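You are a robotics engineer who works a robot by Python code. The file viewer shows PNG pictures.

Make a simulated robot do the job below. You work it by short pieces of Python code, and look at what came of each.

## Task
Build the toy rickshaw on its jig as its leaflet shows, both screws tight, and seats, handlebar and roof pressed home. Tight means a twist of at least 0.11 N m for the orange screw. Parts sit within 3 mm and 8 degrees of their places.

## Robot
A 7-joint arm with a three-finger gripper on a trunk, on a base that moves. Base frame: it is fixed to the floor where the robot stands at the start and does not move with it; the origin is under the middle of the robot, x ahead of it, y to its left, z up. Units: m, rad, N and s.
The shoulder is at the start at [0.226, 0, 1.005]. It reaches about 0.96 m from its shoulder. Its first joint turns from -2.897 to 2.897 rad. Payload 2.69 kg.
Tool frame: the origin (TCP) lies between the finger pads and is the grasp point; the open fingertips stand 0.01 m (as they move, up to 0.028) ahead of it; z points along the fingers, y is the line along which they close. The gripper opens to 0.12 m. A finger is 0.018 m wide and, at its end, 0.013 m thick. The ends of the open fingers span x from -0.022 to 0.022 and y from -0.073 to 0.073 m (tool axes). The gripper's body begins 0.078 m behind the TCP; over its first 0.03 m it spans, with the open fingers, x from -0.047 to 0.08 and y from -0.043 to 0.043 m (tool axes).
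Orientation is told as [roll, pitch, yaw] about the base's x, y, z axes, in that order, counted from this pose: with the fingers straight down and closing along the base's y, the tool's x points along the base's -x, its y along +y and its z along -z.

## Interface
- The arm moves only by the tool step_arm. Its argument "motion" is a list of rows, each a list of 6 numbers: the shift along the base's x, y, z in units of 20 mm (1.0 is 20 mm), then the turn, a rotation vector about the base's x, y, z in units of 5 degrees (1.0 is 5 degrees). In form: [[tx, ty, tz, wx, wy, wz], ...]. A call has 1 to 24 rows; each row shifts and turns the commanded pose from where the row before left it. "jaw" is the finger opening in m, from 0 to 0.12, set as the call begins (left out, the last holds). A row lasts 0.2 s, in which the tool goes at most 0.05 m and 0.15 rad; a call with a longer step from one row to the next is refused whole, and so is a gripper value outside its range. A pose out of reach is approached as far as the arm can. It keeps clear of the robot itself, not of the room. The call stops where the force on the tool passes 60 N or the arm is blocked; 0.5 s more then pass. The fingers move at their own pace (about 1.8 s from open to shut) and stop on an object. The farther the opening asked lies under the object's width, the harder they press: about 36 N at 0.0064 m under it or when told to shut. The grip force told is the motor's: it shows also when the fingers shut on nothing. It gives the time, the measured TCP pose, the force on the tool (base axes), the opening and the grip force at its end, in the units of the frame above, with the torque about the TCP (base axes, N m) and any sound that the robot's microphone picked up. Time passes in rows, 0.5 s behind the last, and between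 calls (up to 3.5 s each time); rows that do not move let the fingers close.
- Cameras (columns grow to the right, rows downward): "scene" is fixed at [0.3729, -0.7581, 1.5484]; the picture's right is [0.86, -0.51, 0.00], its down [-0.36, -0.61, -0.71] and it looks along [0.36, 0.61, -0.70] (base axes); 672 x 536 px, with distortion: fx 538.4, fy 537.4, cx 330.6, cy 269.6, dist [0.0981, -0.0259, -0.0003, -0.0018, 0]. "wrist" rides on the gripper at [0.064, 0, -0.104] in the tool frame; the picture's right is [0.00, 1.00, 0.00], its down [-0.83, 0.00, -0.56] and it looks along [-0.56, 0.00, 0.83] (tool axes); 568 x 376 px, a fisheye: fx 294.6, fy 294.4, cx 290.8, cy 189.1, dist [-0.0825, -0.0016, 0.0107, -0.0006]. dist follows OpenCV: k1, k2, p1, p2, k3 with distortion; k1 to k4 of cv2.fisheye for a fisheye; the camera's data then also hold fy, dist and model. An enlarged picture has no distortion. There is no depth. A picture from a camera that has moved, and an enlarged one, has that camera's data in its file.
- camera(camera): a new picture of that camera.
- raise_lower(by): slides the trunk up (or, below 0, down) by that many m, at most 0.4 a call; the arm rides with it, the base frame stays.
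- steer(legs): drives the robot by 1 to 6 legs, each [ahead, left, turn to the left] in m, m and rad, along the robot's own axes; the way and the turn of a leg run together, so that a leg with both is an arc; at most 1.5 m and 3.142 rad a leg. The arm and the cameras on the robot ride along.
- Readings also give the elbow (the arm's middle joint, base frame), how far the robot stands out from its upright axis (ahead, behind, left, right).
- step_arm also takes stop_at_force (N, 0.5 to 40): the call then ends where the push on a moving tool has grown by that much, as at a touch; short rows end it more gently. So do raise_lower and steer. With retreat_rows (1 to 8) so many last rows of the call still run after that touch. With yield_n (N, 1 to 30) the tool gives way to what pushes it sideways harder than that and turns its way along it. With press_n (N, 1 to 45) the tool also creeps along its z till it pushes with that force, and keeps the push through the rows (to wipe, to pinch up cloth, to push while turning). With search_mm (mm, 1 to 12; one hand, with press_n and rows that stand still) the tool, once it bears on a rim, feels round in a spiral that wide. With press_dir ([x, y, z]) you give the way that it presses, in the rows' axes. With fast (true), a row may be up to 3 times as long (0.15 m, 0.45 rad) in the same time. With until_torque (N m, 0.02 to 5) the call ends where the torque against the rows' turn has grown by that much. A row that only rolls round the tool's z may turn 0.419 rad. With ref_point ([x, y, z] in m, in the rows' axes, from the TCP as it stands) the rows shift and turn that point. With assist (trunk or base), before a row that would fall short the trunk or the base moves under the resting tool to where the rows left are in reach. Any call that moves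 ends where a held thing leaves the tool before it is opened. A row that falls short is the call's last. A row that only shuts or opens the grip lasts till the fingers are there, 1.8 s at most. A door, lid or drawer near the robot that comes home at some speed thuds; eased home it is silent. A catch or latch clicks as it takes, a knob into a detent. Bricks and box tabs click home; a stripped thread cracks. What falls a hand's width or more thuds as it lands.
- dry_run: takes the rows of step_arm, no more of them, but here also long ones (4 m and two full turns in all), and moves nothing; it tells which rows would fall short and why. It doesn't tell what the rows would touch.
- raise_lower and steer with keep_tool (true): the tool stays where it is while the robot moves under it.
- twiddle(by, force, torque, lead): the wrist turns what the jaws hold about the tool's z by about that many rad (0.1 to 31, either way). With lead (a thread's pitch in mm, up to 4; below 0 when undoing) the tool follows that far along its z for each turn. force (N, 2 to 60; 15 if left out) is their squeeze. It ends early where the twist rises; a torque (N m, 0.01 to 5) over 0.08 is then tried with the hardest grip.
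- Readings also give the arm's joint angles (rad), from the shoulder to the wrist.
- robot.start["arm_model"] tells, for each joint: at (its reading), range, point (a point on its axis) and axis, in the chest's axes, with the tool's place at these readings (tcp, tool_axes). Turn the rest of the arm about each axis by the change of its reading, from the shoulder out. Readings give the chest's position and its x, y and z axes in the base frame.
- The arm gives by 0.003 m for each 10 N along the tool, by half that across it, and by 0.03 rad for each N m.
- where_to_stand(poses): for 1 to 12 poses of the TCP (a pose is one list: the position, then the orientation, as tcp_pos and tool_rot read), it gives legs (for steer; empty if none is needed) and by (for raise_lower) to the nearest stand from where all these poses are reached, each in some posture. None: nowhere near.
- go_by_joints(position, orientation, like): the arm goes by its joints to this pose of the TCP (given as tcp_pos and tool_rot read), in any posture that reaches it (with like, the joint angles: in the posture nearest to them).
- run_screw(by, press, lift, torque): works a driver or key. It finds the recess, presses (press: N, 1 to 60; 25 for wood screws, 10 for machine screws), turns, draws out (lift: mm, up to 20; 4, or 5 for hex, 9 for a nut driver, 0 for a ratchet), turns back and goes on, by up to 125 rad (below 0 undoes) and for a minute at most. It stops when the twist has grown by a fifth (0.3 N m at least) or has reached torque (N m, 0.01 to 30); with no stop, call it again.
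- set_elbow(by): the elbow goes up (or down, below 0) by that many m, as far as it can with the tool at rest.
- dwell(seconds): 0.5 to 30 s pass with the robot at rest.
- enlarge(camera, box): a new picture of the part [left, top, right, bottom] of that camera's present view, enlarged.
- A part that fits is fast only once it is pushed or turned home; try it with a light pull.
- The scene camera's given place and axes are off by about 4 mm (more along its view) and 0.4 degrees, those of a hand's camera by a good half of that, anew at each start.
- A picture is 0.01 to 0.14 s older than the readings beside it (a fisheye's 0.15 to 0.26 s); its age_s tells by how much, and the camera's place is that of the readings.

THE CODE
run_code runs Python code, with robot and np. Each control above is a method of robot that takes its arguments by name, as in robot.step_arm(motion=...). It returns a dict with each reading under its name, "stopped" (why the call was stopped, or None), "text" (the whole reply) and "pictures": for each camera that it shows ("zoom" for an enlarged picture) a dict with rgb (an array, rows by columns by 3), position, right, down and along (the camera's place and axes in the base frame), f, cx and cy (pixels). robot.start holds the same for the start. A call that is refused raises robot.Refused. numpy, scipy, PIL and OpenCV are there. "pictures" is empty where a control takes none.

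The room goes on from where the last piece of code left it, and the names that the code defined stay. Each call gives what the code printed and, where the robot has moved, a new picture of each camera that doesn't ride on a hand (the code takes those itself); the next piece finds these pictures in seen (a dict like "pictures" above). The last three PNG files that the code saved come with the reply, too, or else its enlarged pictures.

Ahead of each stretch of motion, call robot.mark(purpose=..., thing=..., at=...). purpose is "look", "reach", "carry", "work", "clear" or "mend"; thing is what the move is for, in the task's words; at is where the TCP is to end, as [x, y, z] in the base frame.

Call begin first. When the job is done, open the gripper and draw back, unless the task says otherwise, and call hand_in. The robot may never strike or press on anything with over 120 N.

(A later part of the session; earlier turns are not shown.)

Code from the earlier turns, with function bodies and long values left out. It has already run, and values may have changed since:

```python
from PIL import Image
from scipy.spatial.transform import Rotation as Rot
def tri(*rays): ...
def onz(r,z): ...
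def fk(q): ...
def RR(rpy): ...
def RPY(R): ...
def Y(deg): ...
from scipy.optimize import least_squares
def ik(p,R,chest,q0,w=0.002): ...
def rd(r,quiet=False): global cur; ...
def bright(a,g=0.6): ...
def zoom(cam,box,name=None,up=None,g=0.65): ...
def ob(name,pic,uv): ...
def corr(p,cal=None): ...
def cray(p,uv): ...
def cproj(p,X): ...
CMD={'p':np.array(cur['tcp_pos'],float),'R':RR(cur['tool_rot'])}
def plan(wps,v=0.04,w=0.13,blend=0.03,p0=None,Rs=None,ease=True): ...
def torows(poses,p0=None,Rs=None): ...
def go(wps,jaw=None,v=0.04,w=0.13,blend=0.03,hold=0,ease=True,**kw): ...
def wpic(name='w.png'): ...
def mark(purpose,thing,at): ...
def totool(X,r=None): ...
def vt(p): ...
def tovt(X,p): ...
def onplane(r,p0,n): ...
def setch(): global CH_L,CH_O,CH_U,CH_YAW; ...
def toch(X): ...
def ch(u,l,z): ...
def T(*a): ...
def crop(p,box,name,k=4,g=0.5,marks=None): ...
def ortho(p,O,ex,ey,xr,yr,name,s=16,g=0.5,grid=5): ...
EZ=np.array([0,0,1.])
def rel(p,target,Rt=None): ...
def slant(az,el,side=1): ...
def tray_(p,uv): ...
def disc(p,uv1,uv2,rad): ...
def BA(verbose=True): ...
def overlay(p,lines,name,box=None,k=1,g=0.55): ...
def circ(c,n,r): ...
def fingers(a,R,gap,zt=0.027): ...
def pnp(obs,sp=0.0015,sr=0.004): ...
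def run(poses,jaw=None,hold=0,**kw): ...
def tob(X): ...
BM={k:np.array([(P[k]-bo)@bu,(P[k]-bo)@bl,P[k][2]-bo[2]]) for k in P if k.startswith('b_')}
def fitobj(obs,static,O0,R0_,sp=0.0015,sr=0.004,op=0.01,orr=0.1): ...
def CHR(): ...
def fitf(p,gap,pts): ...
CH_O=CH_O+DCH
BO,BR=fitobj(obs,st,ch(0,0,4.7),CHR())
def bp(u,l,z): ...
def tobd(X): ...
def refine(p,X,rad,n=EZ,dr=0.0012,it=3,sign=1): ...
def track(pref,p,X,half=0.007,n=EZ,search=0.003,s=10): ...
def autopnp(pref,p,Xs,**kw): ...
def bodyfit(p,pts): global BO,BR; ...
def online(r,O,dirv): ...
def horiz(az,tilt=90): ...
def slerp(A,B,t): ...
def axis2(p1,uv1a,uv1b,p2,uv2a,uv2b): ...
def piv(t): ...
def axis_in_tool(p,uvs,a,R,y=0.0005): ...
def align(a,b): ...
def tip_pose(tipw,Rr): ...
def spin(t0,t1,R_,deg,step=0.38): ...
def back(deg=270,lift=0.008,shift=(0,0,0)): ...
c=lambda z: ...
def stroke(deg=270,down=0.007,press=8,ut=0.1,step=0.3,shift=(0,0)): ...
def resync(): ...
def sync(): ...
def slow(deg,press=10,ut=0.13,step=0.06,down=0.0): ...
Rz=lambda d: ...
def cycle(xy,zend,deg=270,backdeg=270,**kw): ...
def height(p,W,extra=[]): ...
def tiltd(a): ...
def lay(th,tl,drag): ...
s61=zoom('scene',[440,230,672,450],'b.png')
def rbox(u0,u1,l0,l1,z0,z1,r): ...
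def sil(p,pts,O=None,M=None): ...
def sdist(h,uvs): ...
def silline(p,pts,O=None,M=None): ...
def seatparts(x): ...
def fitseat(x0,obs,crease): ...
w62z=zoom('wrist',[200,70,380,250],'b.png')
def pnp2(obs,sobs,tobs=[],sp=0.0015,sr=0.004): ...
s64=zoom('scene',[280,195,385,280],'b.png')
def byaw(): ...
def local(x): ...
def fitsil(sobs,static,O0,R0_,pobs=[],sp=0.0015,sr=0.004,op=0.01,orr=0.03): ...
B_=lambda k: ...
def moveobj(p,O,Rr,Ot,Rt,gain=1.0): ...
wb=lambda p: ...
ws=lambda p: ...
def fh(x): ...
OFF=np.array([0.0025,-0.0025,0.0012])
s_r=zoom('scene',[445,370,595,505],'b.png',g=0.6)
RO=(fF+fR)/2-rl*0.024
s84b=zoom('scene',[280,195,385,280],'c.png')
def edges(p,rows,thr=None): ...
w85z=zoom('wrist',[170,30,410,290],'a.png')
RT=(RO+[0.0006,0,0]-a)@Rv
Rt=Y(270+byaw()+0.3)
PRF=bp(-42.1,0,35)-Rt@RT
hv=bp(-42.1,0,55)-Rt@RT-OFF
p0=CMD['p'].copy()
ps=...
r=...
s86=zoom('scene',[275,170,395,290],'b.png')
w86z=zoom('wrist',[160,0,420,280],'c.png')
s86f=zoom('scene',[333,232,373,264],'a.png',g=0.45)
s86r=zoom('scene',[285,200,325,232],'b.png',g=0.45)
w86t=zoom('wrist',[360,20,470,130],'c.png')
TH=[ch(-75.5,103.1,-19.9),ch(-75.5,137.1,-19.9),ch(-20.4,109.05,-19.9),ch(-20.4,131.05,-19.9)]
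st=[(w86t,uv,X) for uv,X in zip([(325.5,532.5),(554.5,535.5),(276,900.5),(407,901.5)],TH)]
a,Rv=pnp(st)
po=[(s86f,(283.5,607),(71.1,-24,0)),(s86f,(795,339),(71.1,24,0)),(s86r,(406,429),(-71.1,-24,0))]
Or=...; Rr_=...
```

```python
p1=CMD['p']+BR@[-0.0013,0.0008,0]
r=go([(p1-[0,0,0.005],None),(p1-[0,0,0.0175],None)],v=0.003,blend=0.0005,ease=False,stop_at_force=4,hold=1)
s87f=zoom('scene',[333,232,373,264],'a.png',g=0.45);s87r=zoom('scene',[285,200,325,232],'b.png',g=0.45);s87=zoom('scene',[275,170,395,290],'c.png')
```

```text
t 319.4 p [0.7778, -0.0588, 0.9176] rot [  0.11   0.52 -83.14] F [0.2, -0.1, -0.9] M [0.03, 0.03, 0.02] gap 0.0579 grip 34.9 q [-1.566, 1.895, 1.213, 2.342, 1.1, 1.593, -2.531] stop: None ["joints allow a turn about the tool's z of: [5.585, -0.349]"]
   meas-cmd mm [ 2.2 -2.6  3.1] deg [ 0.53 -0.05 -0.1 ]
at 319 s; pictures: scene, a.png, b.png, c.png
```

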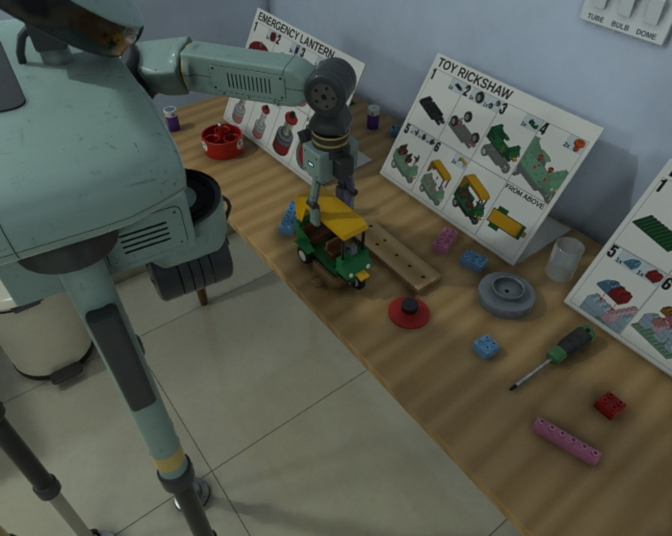

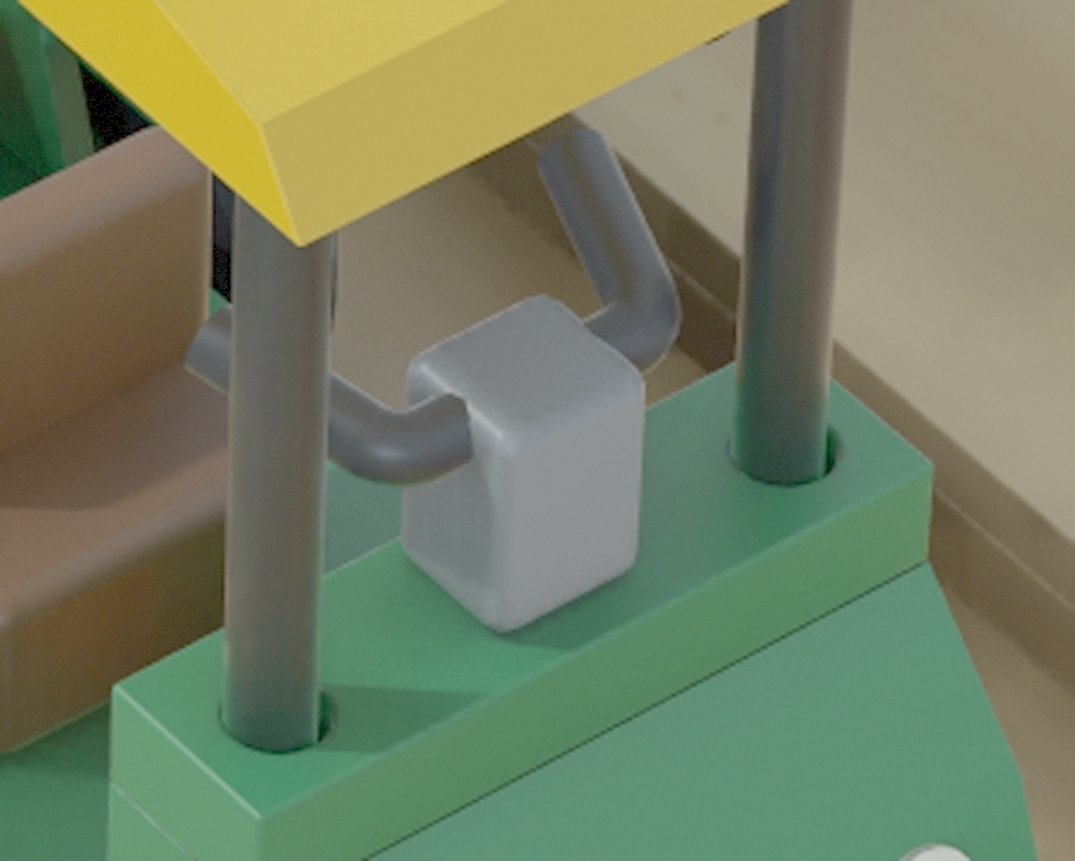

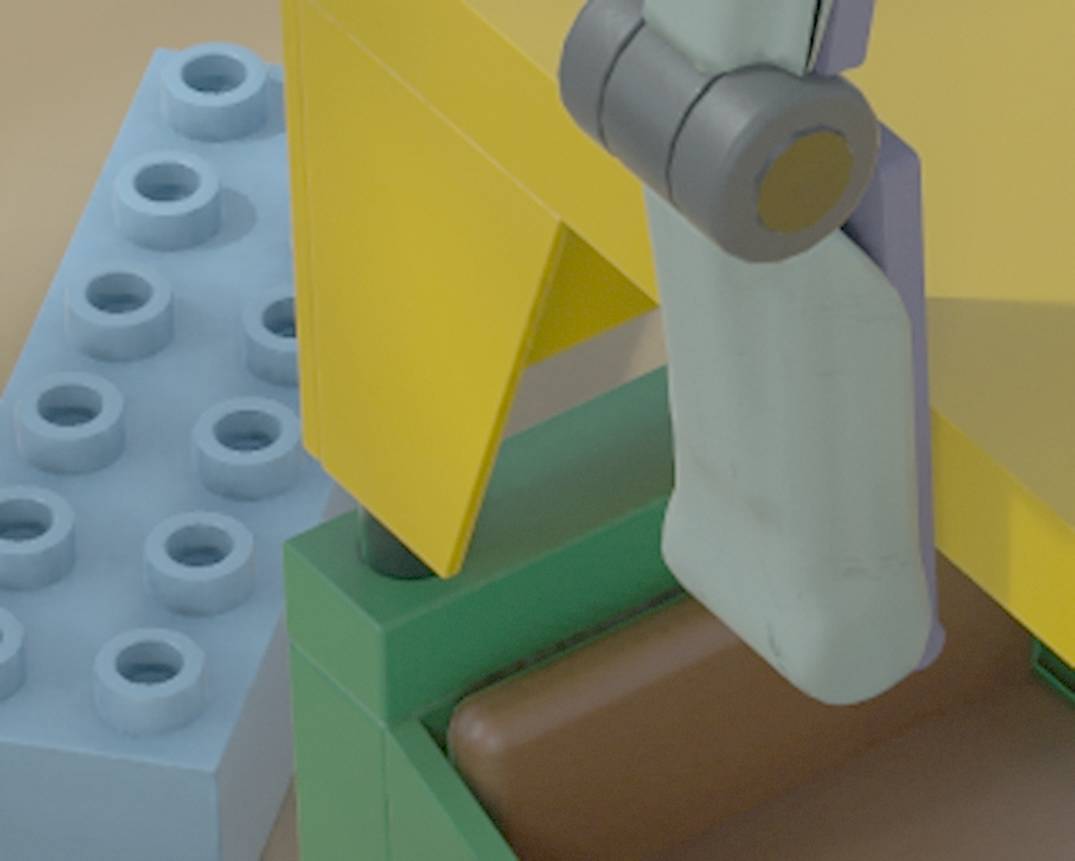

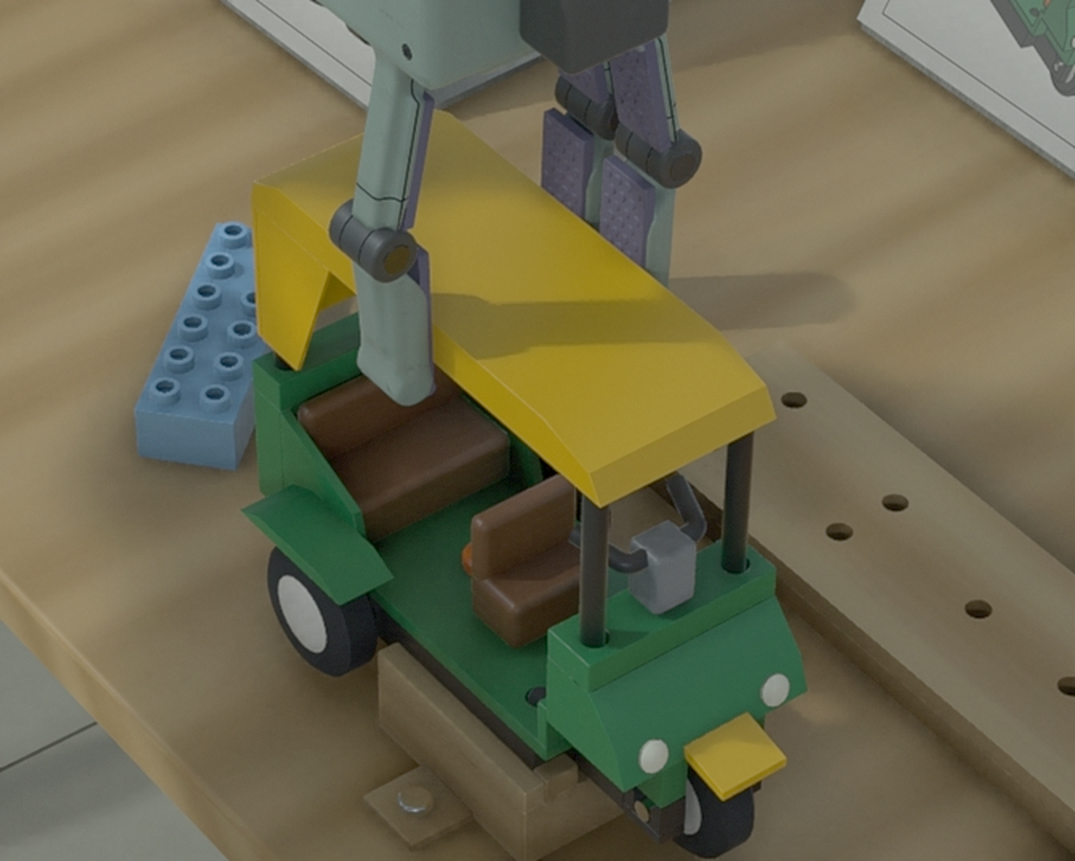

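```python
mark('work','yellow roof',PRF)
p0=CMD['p'].copy()
r=run([(p0+[0.0002,-0.0002,-0.003],CMD['R']),(p0+[0.0003,-0.0003,-0.006],CMD['R'])],hold=6,press_n=25)
print(r['text'])
s88f=zoom('scene',[333,232,373,264],'a.png',g=0.45);s88r=zoom('scene',[285,200,325,232],'b.png',g=0.45);s88=zoom('scene',[275,170,395,290],'c.png')
```

```text
t 321.3 p [0.7788, -0.0598, 0.913] rot [  0.17   0.23 -83.19] F [-1.7, 0.4, 26.9] M [-0.15, 0.13, -0.03] gap 0.0579 grip 34.7 q [-1.564, 1.89, 1.229, 2.346, 1.114, 1.583, -2.529] stop: None ['mean force: [-1.26, 0.14, 25.71]', "joints allow a turn about the tool's z of: [5.585, -0.349]", 'heard: snap']
   meas-cmd mm [ 2.9 -3.3  4.5] deg [ 0.25 -0.14 -0.16]
t: 321.3
tcp_pos: [0.7788, -0.0598, 0.913]
tool_rot: [0.003, 0.004, -1.452]
force: [-1.7, 0.4, 26.9]
mean force: [-1.26, 0.14, 25.71]
moment: [-0.15, 0.13, -0.03]
finger_gap: 0.0579
grip_force: 34.7
joint angles: [-1.564, 1.89, 1.229, 2.346, 1.114, 1.583, -2.529]
elbow: [0.5161, 0.1853, 1.1293]
joints allow a turn about the tool's z of: [5.585, -0.349]
trunk travel left (down, up): [-0.581, 0.032]
robot x, y, heading: [0.2537, -0.1489, -0.004]
stands out: [0.576, 0.306, 0.414, 0.306]
chest position: [0.377, -0.1508, 1.005]
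chest axes: [[1.0, -0.0018, 0.0016], [0.0018, 1.0, 0.0002], [-0.0016, -0.0002, 1.0]]
heard: snap
at 321 s; pictures: scene, a.png, b.png, c.png
```

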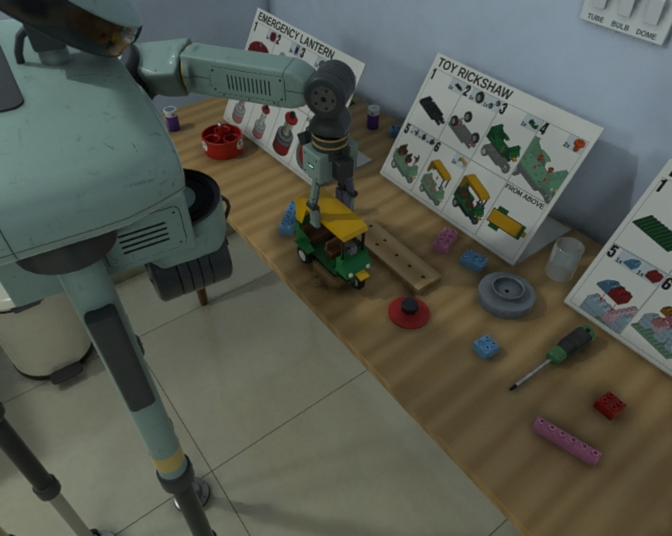

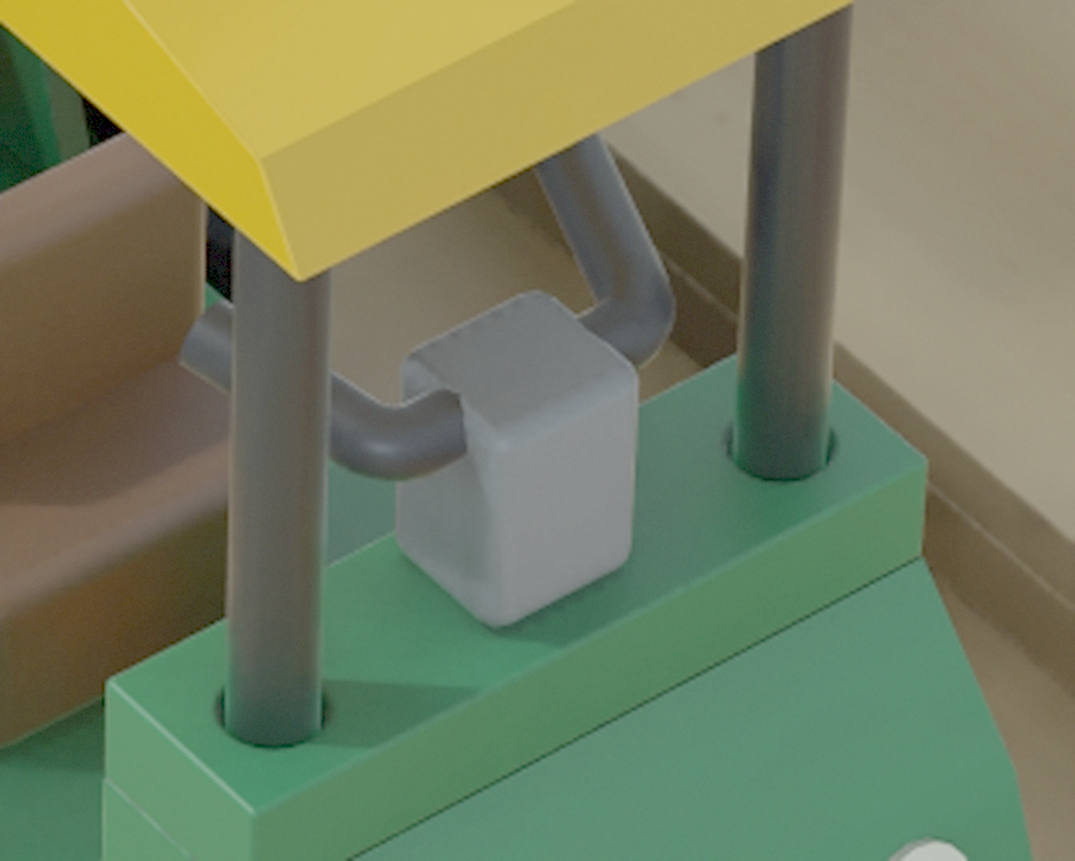

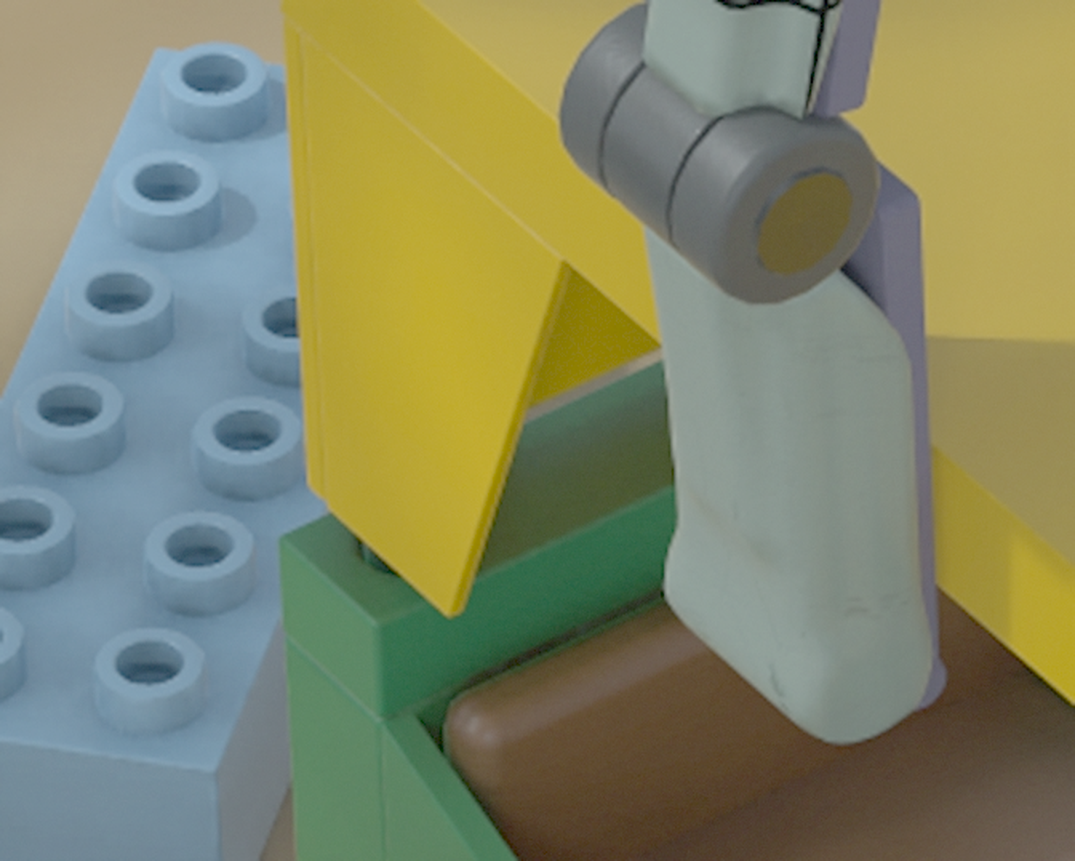

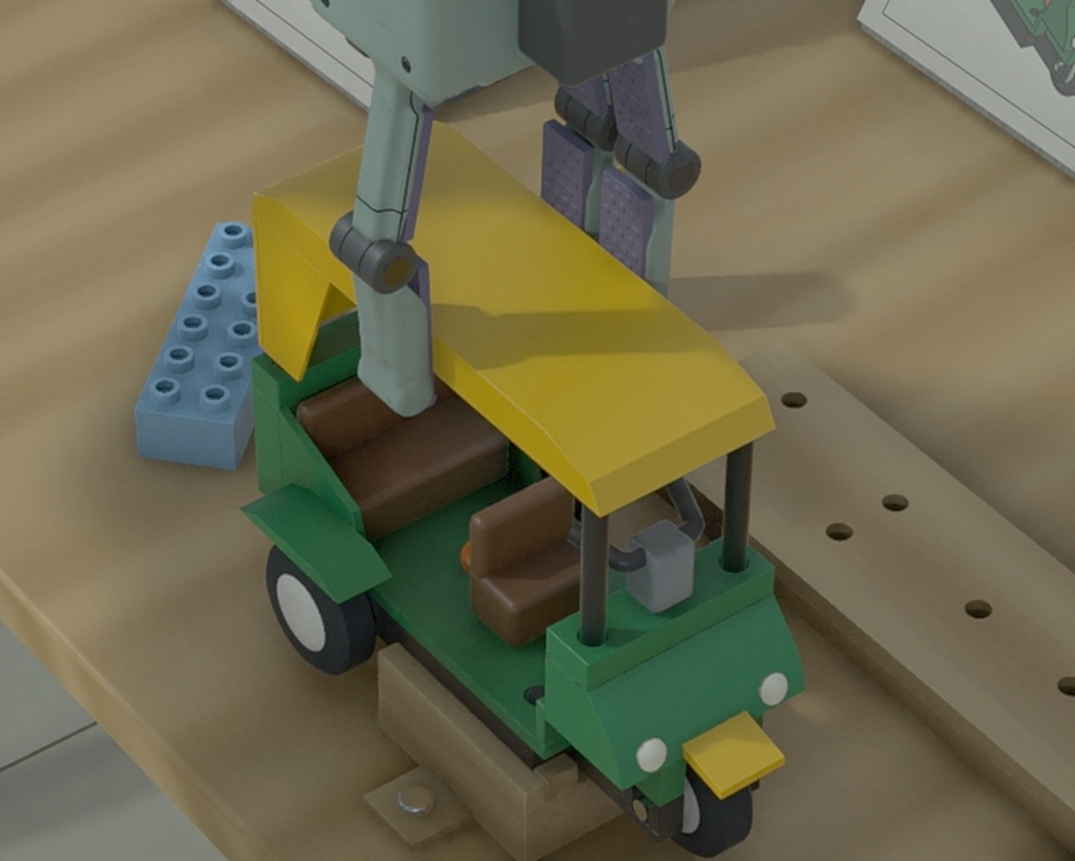

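```python
CMD['p'][2]=cur['tcp_pos'][2]-0.0125
p0=CMD['p'].copy()
r=run([(p0+[0,0,0.007],CMD['R']),(p0+[0,0,0.0118],CMD['R'])],hold=2)
s89f=zoom('scene',[333,232,373,264],'a.png',g=0.45);lf7=zoom('scene',[440,165,530,245],'b.png',g=0.6);wl=zoom('wrist',[470,120,568,280],'c.png')
```

```text
t 322.2 p [0.7763, -0.0596, 0.9131] rot [  0.11   0.52 -83.14] F [-1.0, -1.4, -3.5] M [0.0, 0.0, 0.0] gap 0.0579 grip 34.5 q [-1.566, 1.897, 1.222, 2.347, 1.105, 1.585, -2.532] stop: None ['mean force: [-0.03, 0.2, -3.36]', "joints allow a turn about the tool's z of: [5.585, -0.349]"]
   meas-cmd mm [ 0.4 -3.1  0.8] deg [ 0.53 -0.05 -0.1 ]
at 322 s; pictures: scene, a.png, b.png, c.png
```

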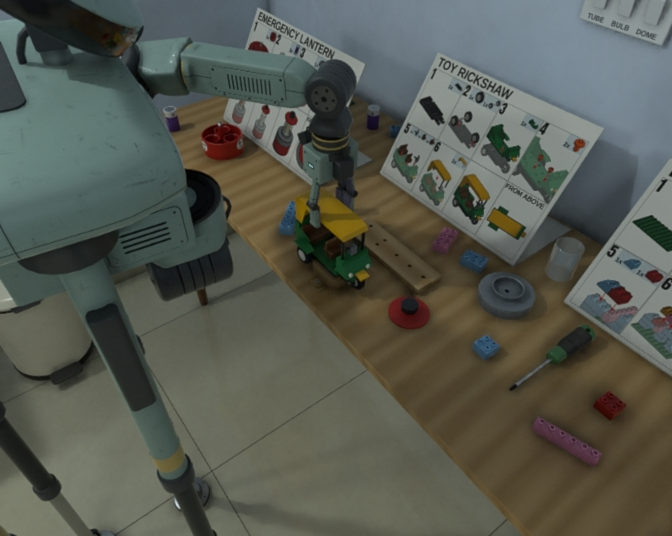

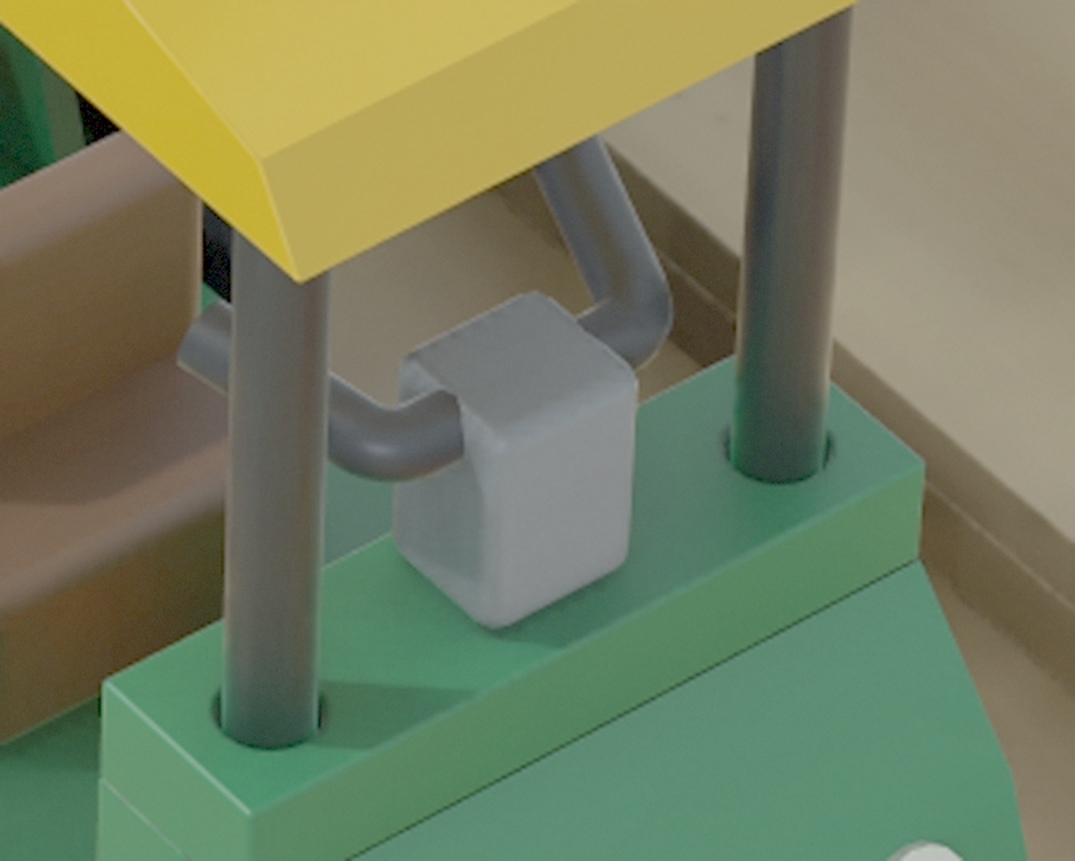

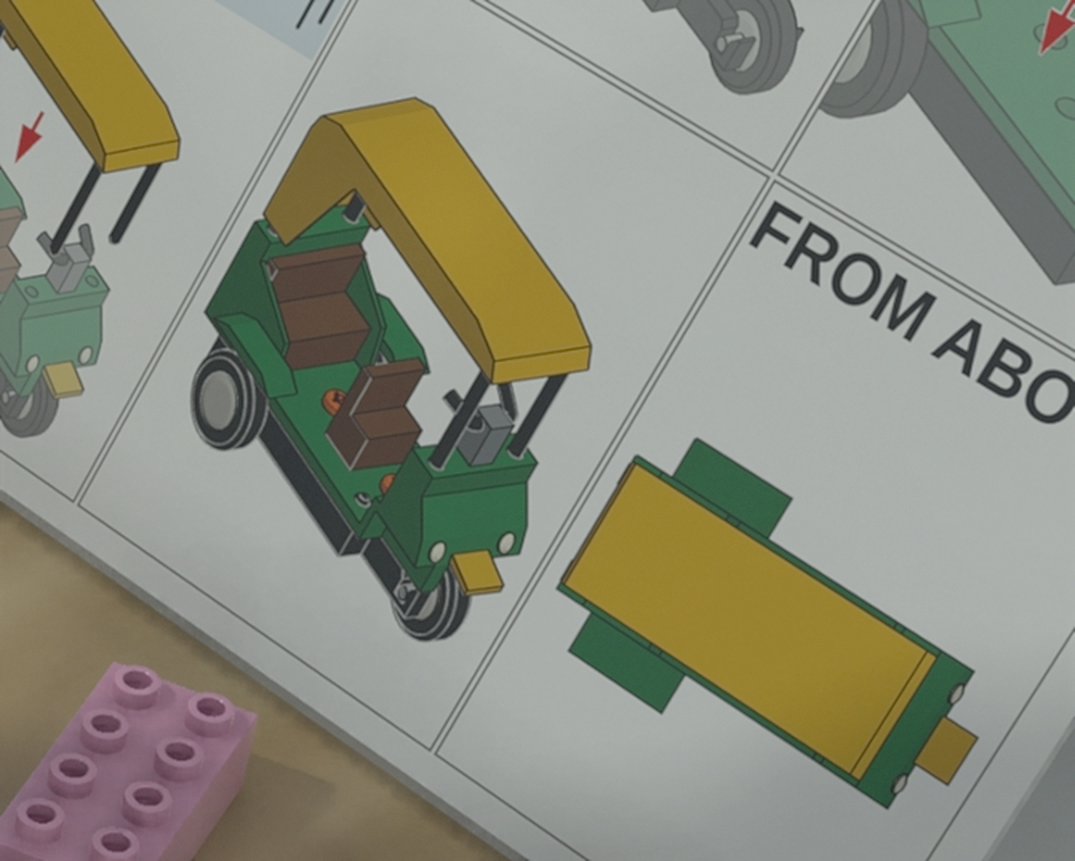

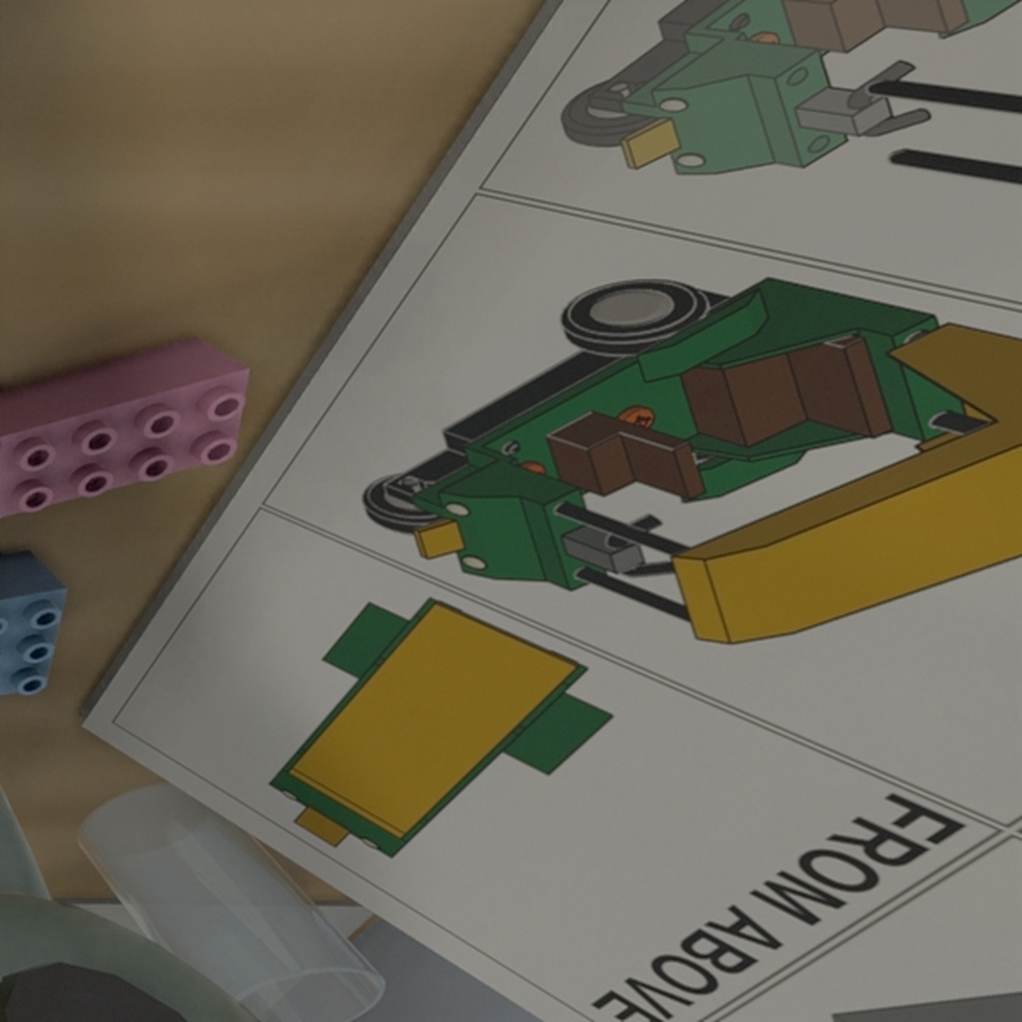

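```python
r=run([(CMD['p']+[0,0,-0.0015],CMD['R'])])
p0=CMD['p'].copy();pe=p0+[0,0,0.13]
mark('clear','yellow roof',pe)
r=run([(p0,CMD['R'])],jaw=0.078)
r=go([(pe,None)],v=0.03)
s90=zoom('scene',[275,180,395,300],'a.png');w90=wpic('b.png')
sc=robot.camera(camera='scene')['pictures']['scene']
Image.fromarray(np.vstack([bright(robot.start['pictures']['scene']['rgb'],0.7)[90:536,150:672],bright(sc['rgb'],0.7)[90:536,150:672]])).resize((783,1338),Image.LANCZOS).save('c.png')
```

```text
t 322.7 p [0.7785, -0.0586, 0.913] rot [  0.11   0.52 -83.14] F [-0.6, 0.5, -4.1] M [-0.04, 0.05, -0.01] gap 0.0579 grip 34.8 q [-1.566, 1.895, 1.225, 2.346, 1.108, 1.583, -2.529] stop: None ["joints allow a turn about the tool's z of: [5.585, -0.349]"]
   meas-cmd mm [ 2.6 -2.1  2.2] deg [ 0.53 -0.05 -0.1 ]
t 323.5 p [0.7779, -0.0594, 0.9138] rot [  0.11   0.52 -83.14] F [-0.1, 0.4, -0.6] M [0.0, -0.01, -0.01] gap 0.0783 grip 0.0 q [-1.566, 1.895, 1.223, 2.344, 1.105, 1.585, -2.529] stop: None ['mean force: [-0.1, -0.1, -1.06]', "joints allow a turn about the tool's z of: [5.585, -0.349]"]
   meas-cmd mm [ 2.  -2.9  3. ] deg [ 0.53 -0.05 -0.1 ]
t 325.1 p [0.7786, -0.0573, 1.0424] rot [  0.11   0.4  -83.14] F [0.1, 0.1, 0.1] M [-0.01, 0.0, 0.04] gap 0.0783 grip 0.0 q [-1.497, 1.946, 0.937, 2.112, 0.904, 1.862, -2.531] stop: None ["joints allow a turn about the tool's z of: [5.585, 0.0]"]
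   meas-cmd mm [ 2.7 -0.8  1.6] deg [ 0.41 -0.07 -0.1 ]
at 325 s; pictures: scene, a.png, b.png, c.png
```

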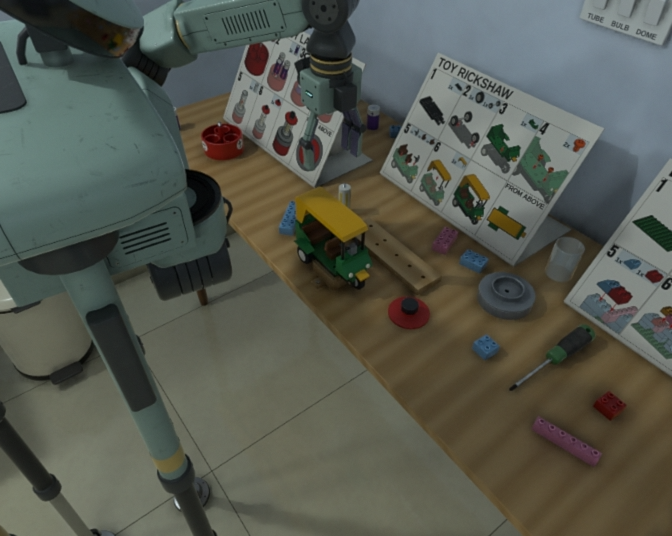

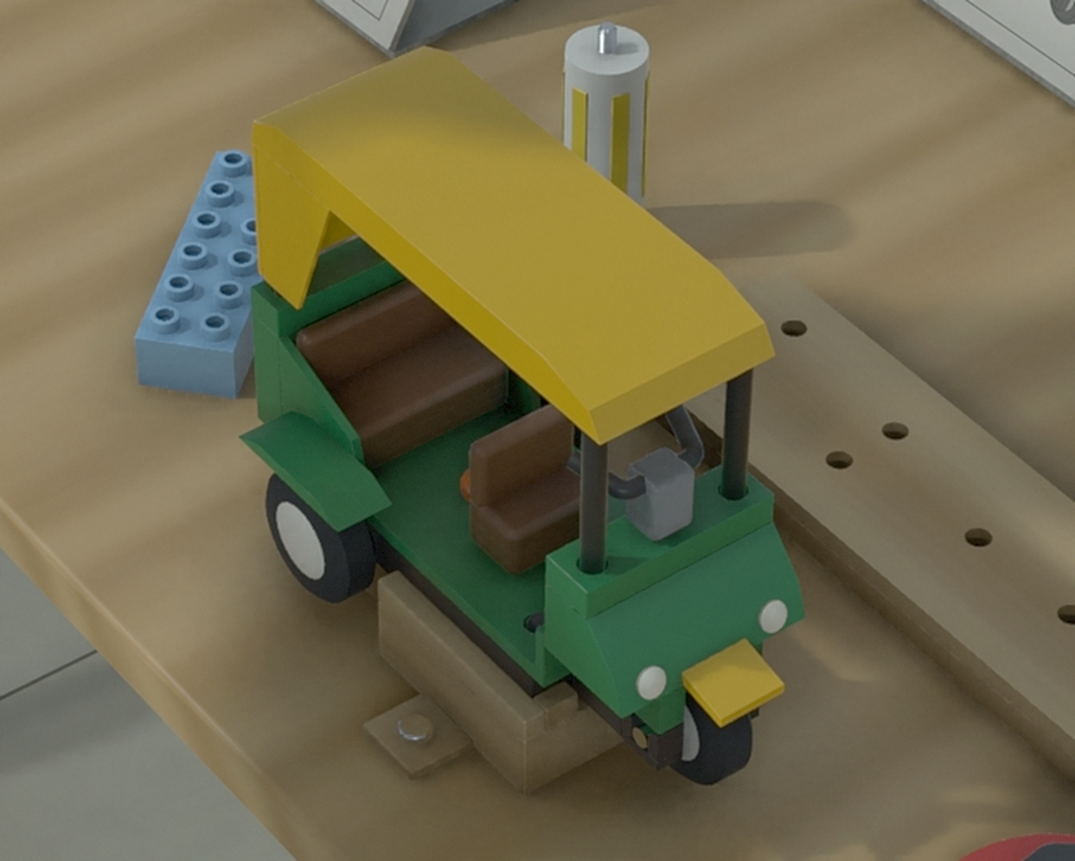

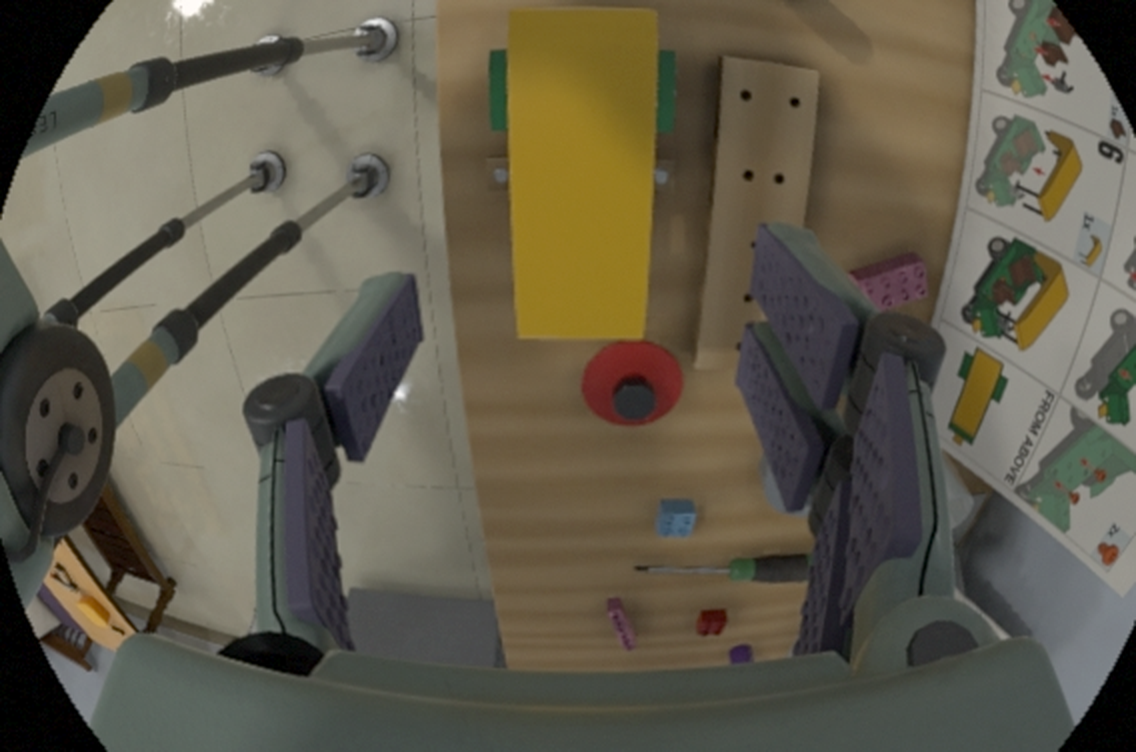

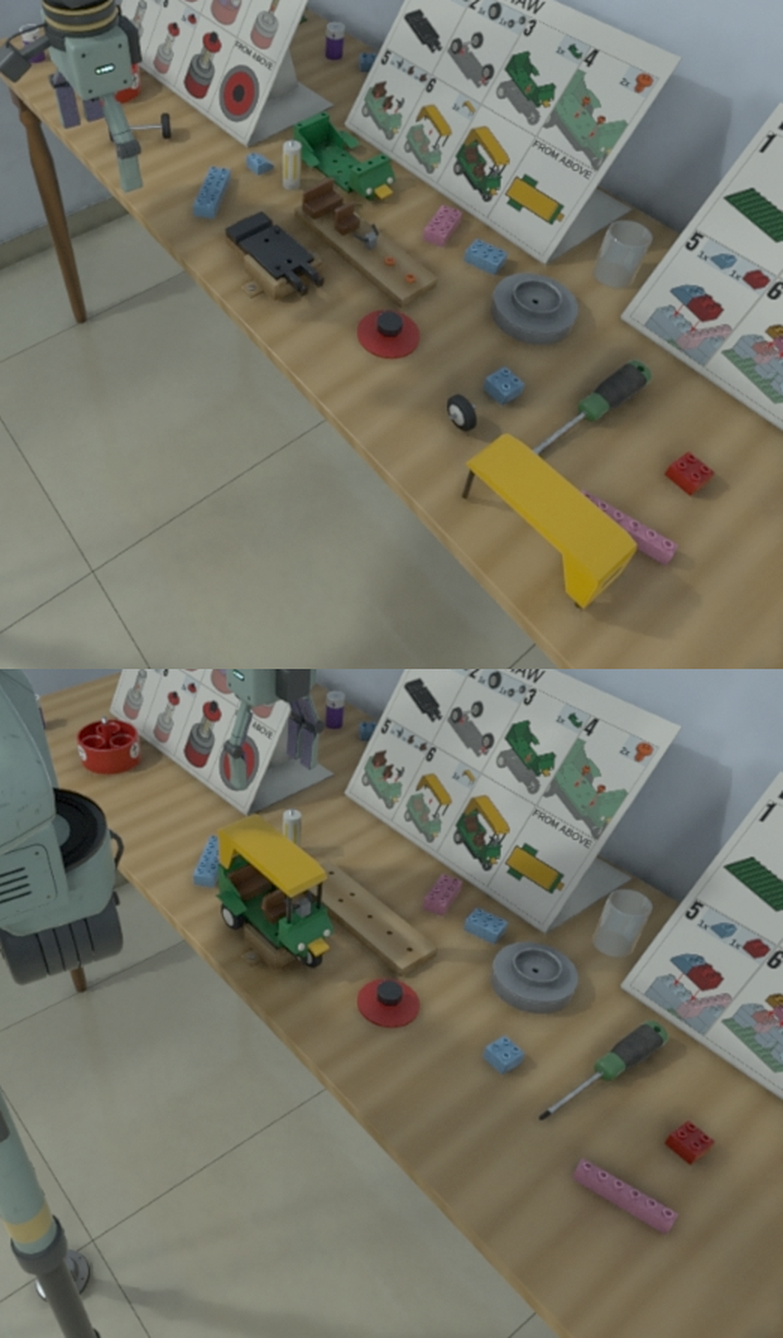

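```python
Os_,Rs_=BO.copy(),BR.copy()
bodyfit(s64,{'b_R1':(211.5,253.5),'b_R2':(406,166.5),'b_F1':(634,647.5),'b_F2':(729.5,590),'b_F3':(836,545.5)})
f=lambda x:np.r_[cproj(w62z,bp(x[0],x[2],x[1]))[0]-(592,811),cproj(s64,bp(x[0],x[3],x[1]))[0]-(229.5,610)]
s=least_squares(f,[-82,-10,40,-40]);print('axle u,z, far hub, near hub',np.round(s.x,1),'offset',round((s.x[2]+s.x[3])/2,1))
BO,BR=Os_,Rs_
def _f(x):
    Rr=Rot.from_rotvec(EZ*x[2]).as_matrix()@BR
    return np.concatenate([cproj(s90,BO+[x[0],x[1],0]+Rr@np.array(X)/1000)[0]-uv for X,uv in [((29,-24,45),(592,564.5)),((29,24,45),(733,491.5)),((-119.8,-31.5,45),(251,288))]])
x=least_squares(_f,np.zeros(3),x_scale=1e-3).x;BO=BO+[x[0],x[1],0];BR=Rot.from_rotvec(EZ*x[2]).as_matrix()@BR
print('body now',BO,byaw(),'start',CH_O,CH_YAW)
print('near hub now',online(cray(s90,(299,540)),bp(s.x[0],0,s.x[1]),BR[:,1]))
sd=zoom('scene',[495,310,615,405],'a.png');sw=zoom('scene',[338,258,382,296],'b.png',g=0.45)
print('driver tip',onz(cray(s_r,(480,133)),0.763),'neck',onz(cray(s61,(617,508)),0.772),'was (0.856,-0.4755), (0.9585,-0.4656)')
```

```text
body moved [ -0.84   0.46 -16.18] res 0.7
axle u,z, far hub, near hub [-75.2 -11.9  50.2 -47.5] offset 1.4
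body now [ 0.7825 -0.1024  0.8023] 6.697378559974493 start [ 0.7823 -0.102   0.7971] 6.28579794808352
near hub now (np.float64(-47.77053382721385), np.float64(0.7116932105234107))
driver tip [ 0.8858 -0.4729  0.763 ] neck [ 0.9842 -0.4664  0.772 ] was (0.856,-0.4755), (0.9585,-0.4656)
at 325 s; pictures: a.png, b.png
```

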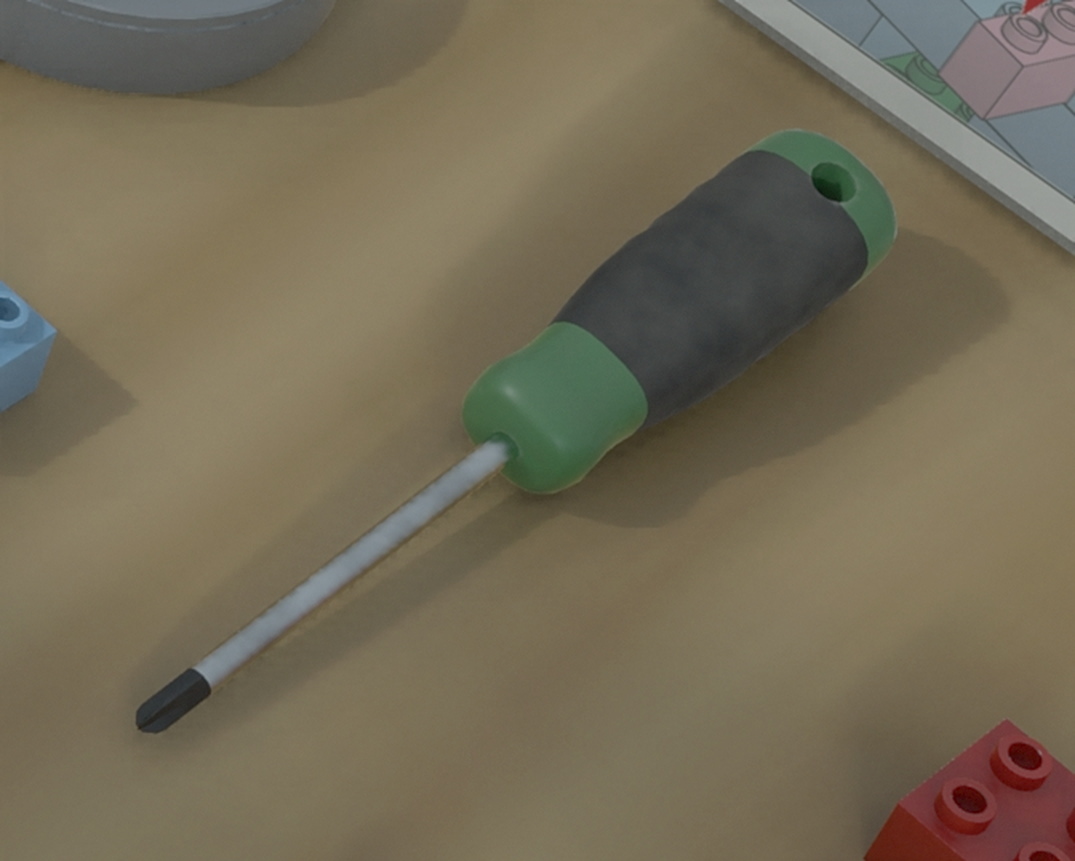

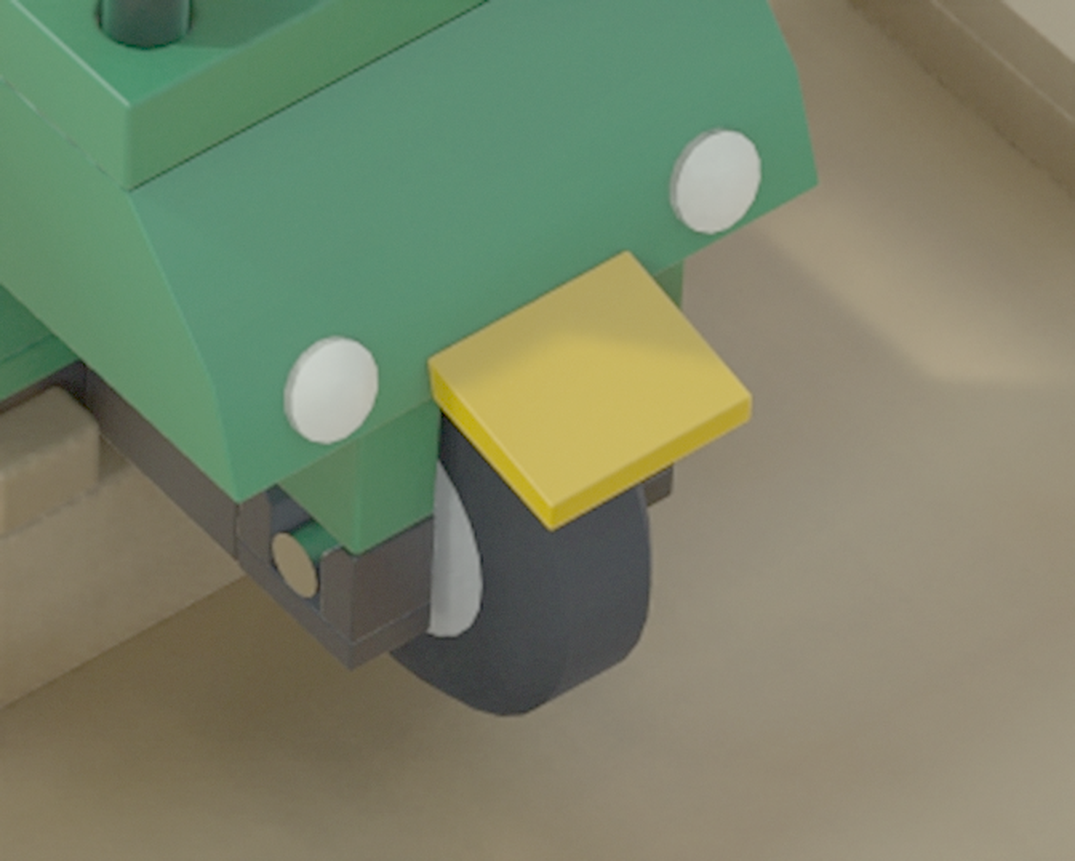

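Request:
hand_in()

```text
Handed in.
```

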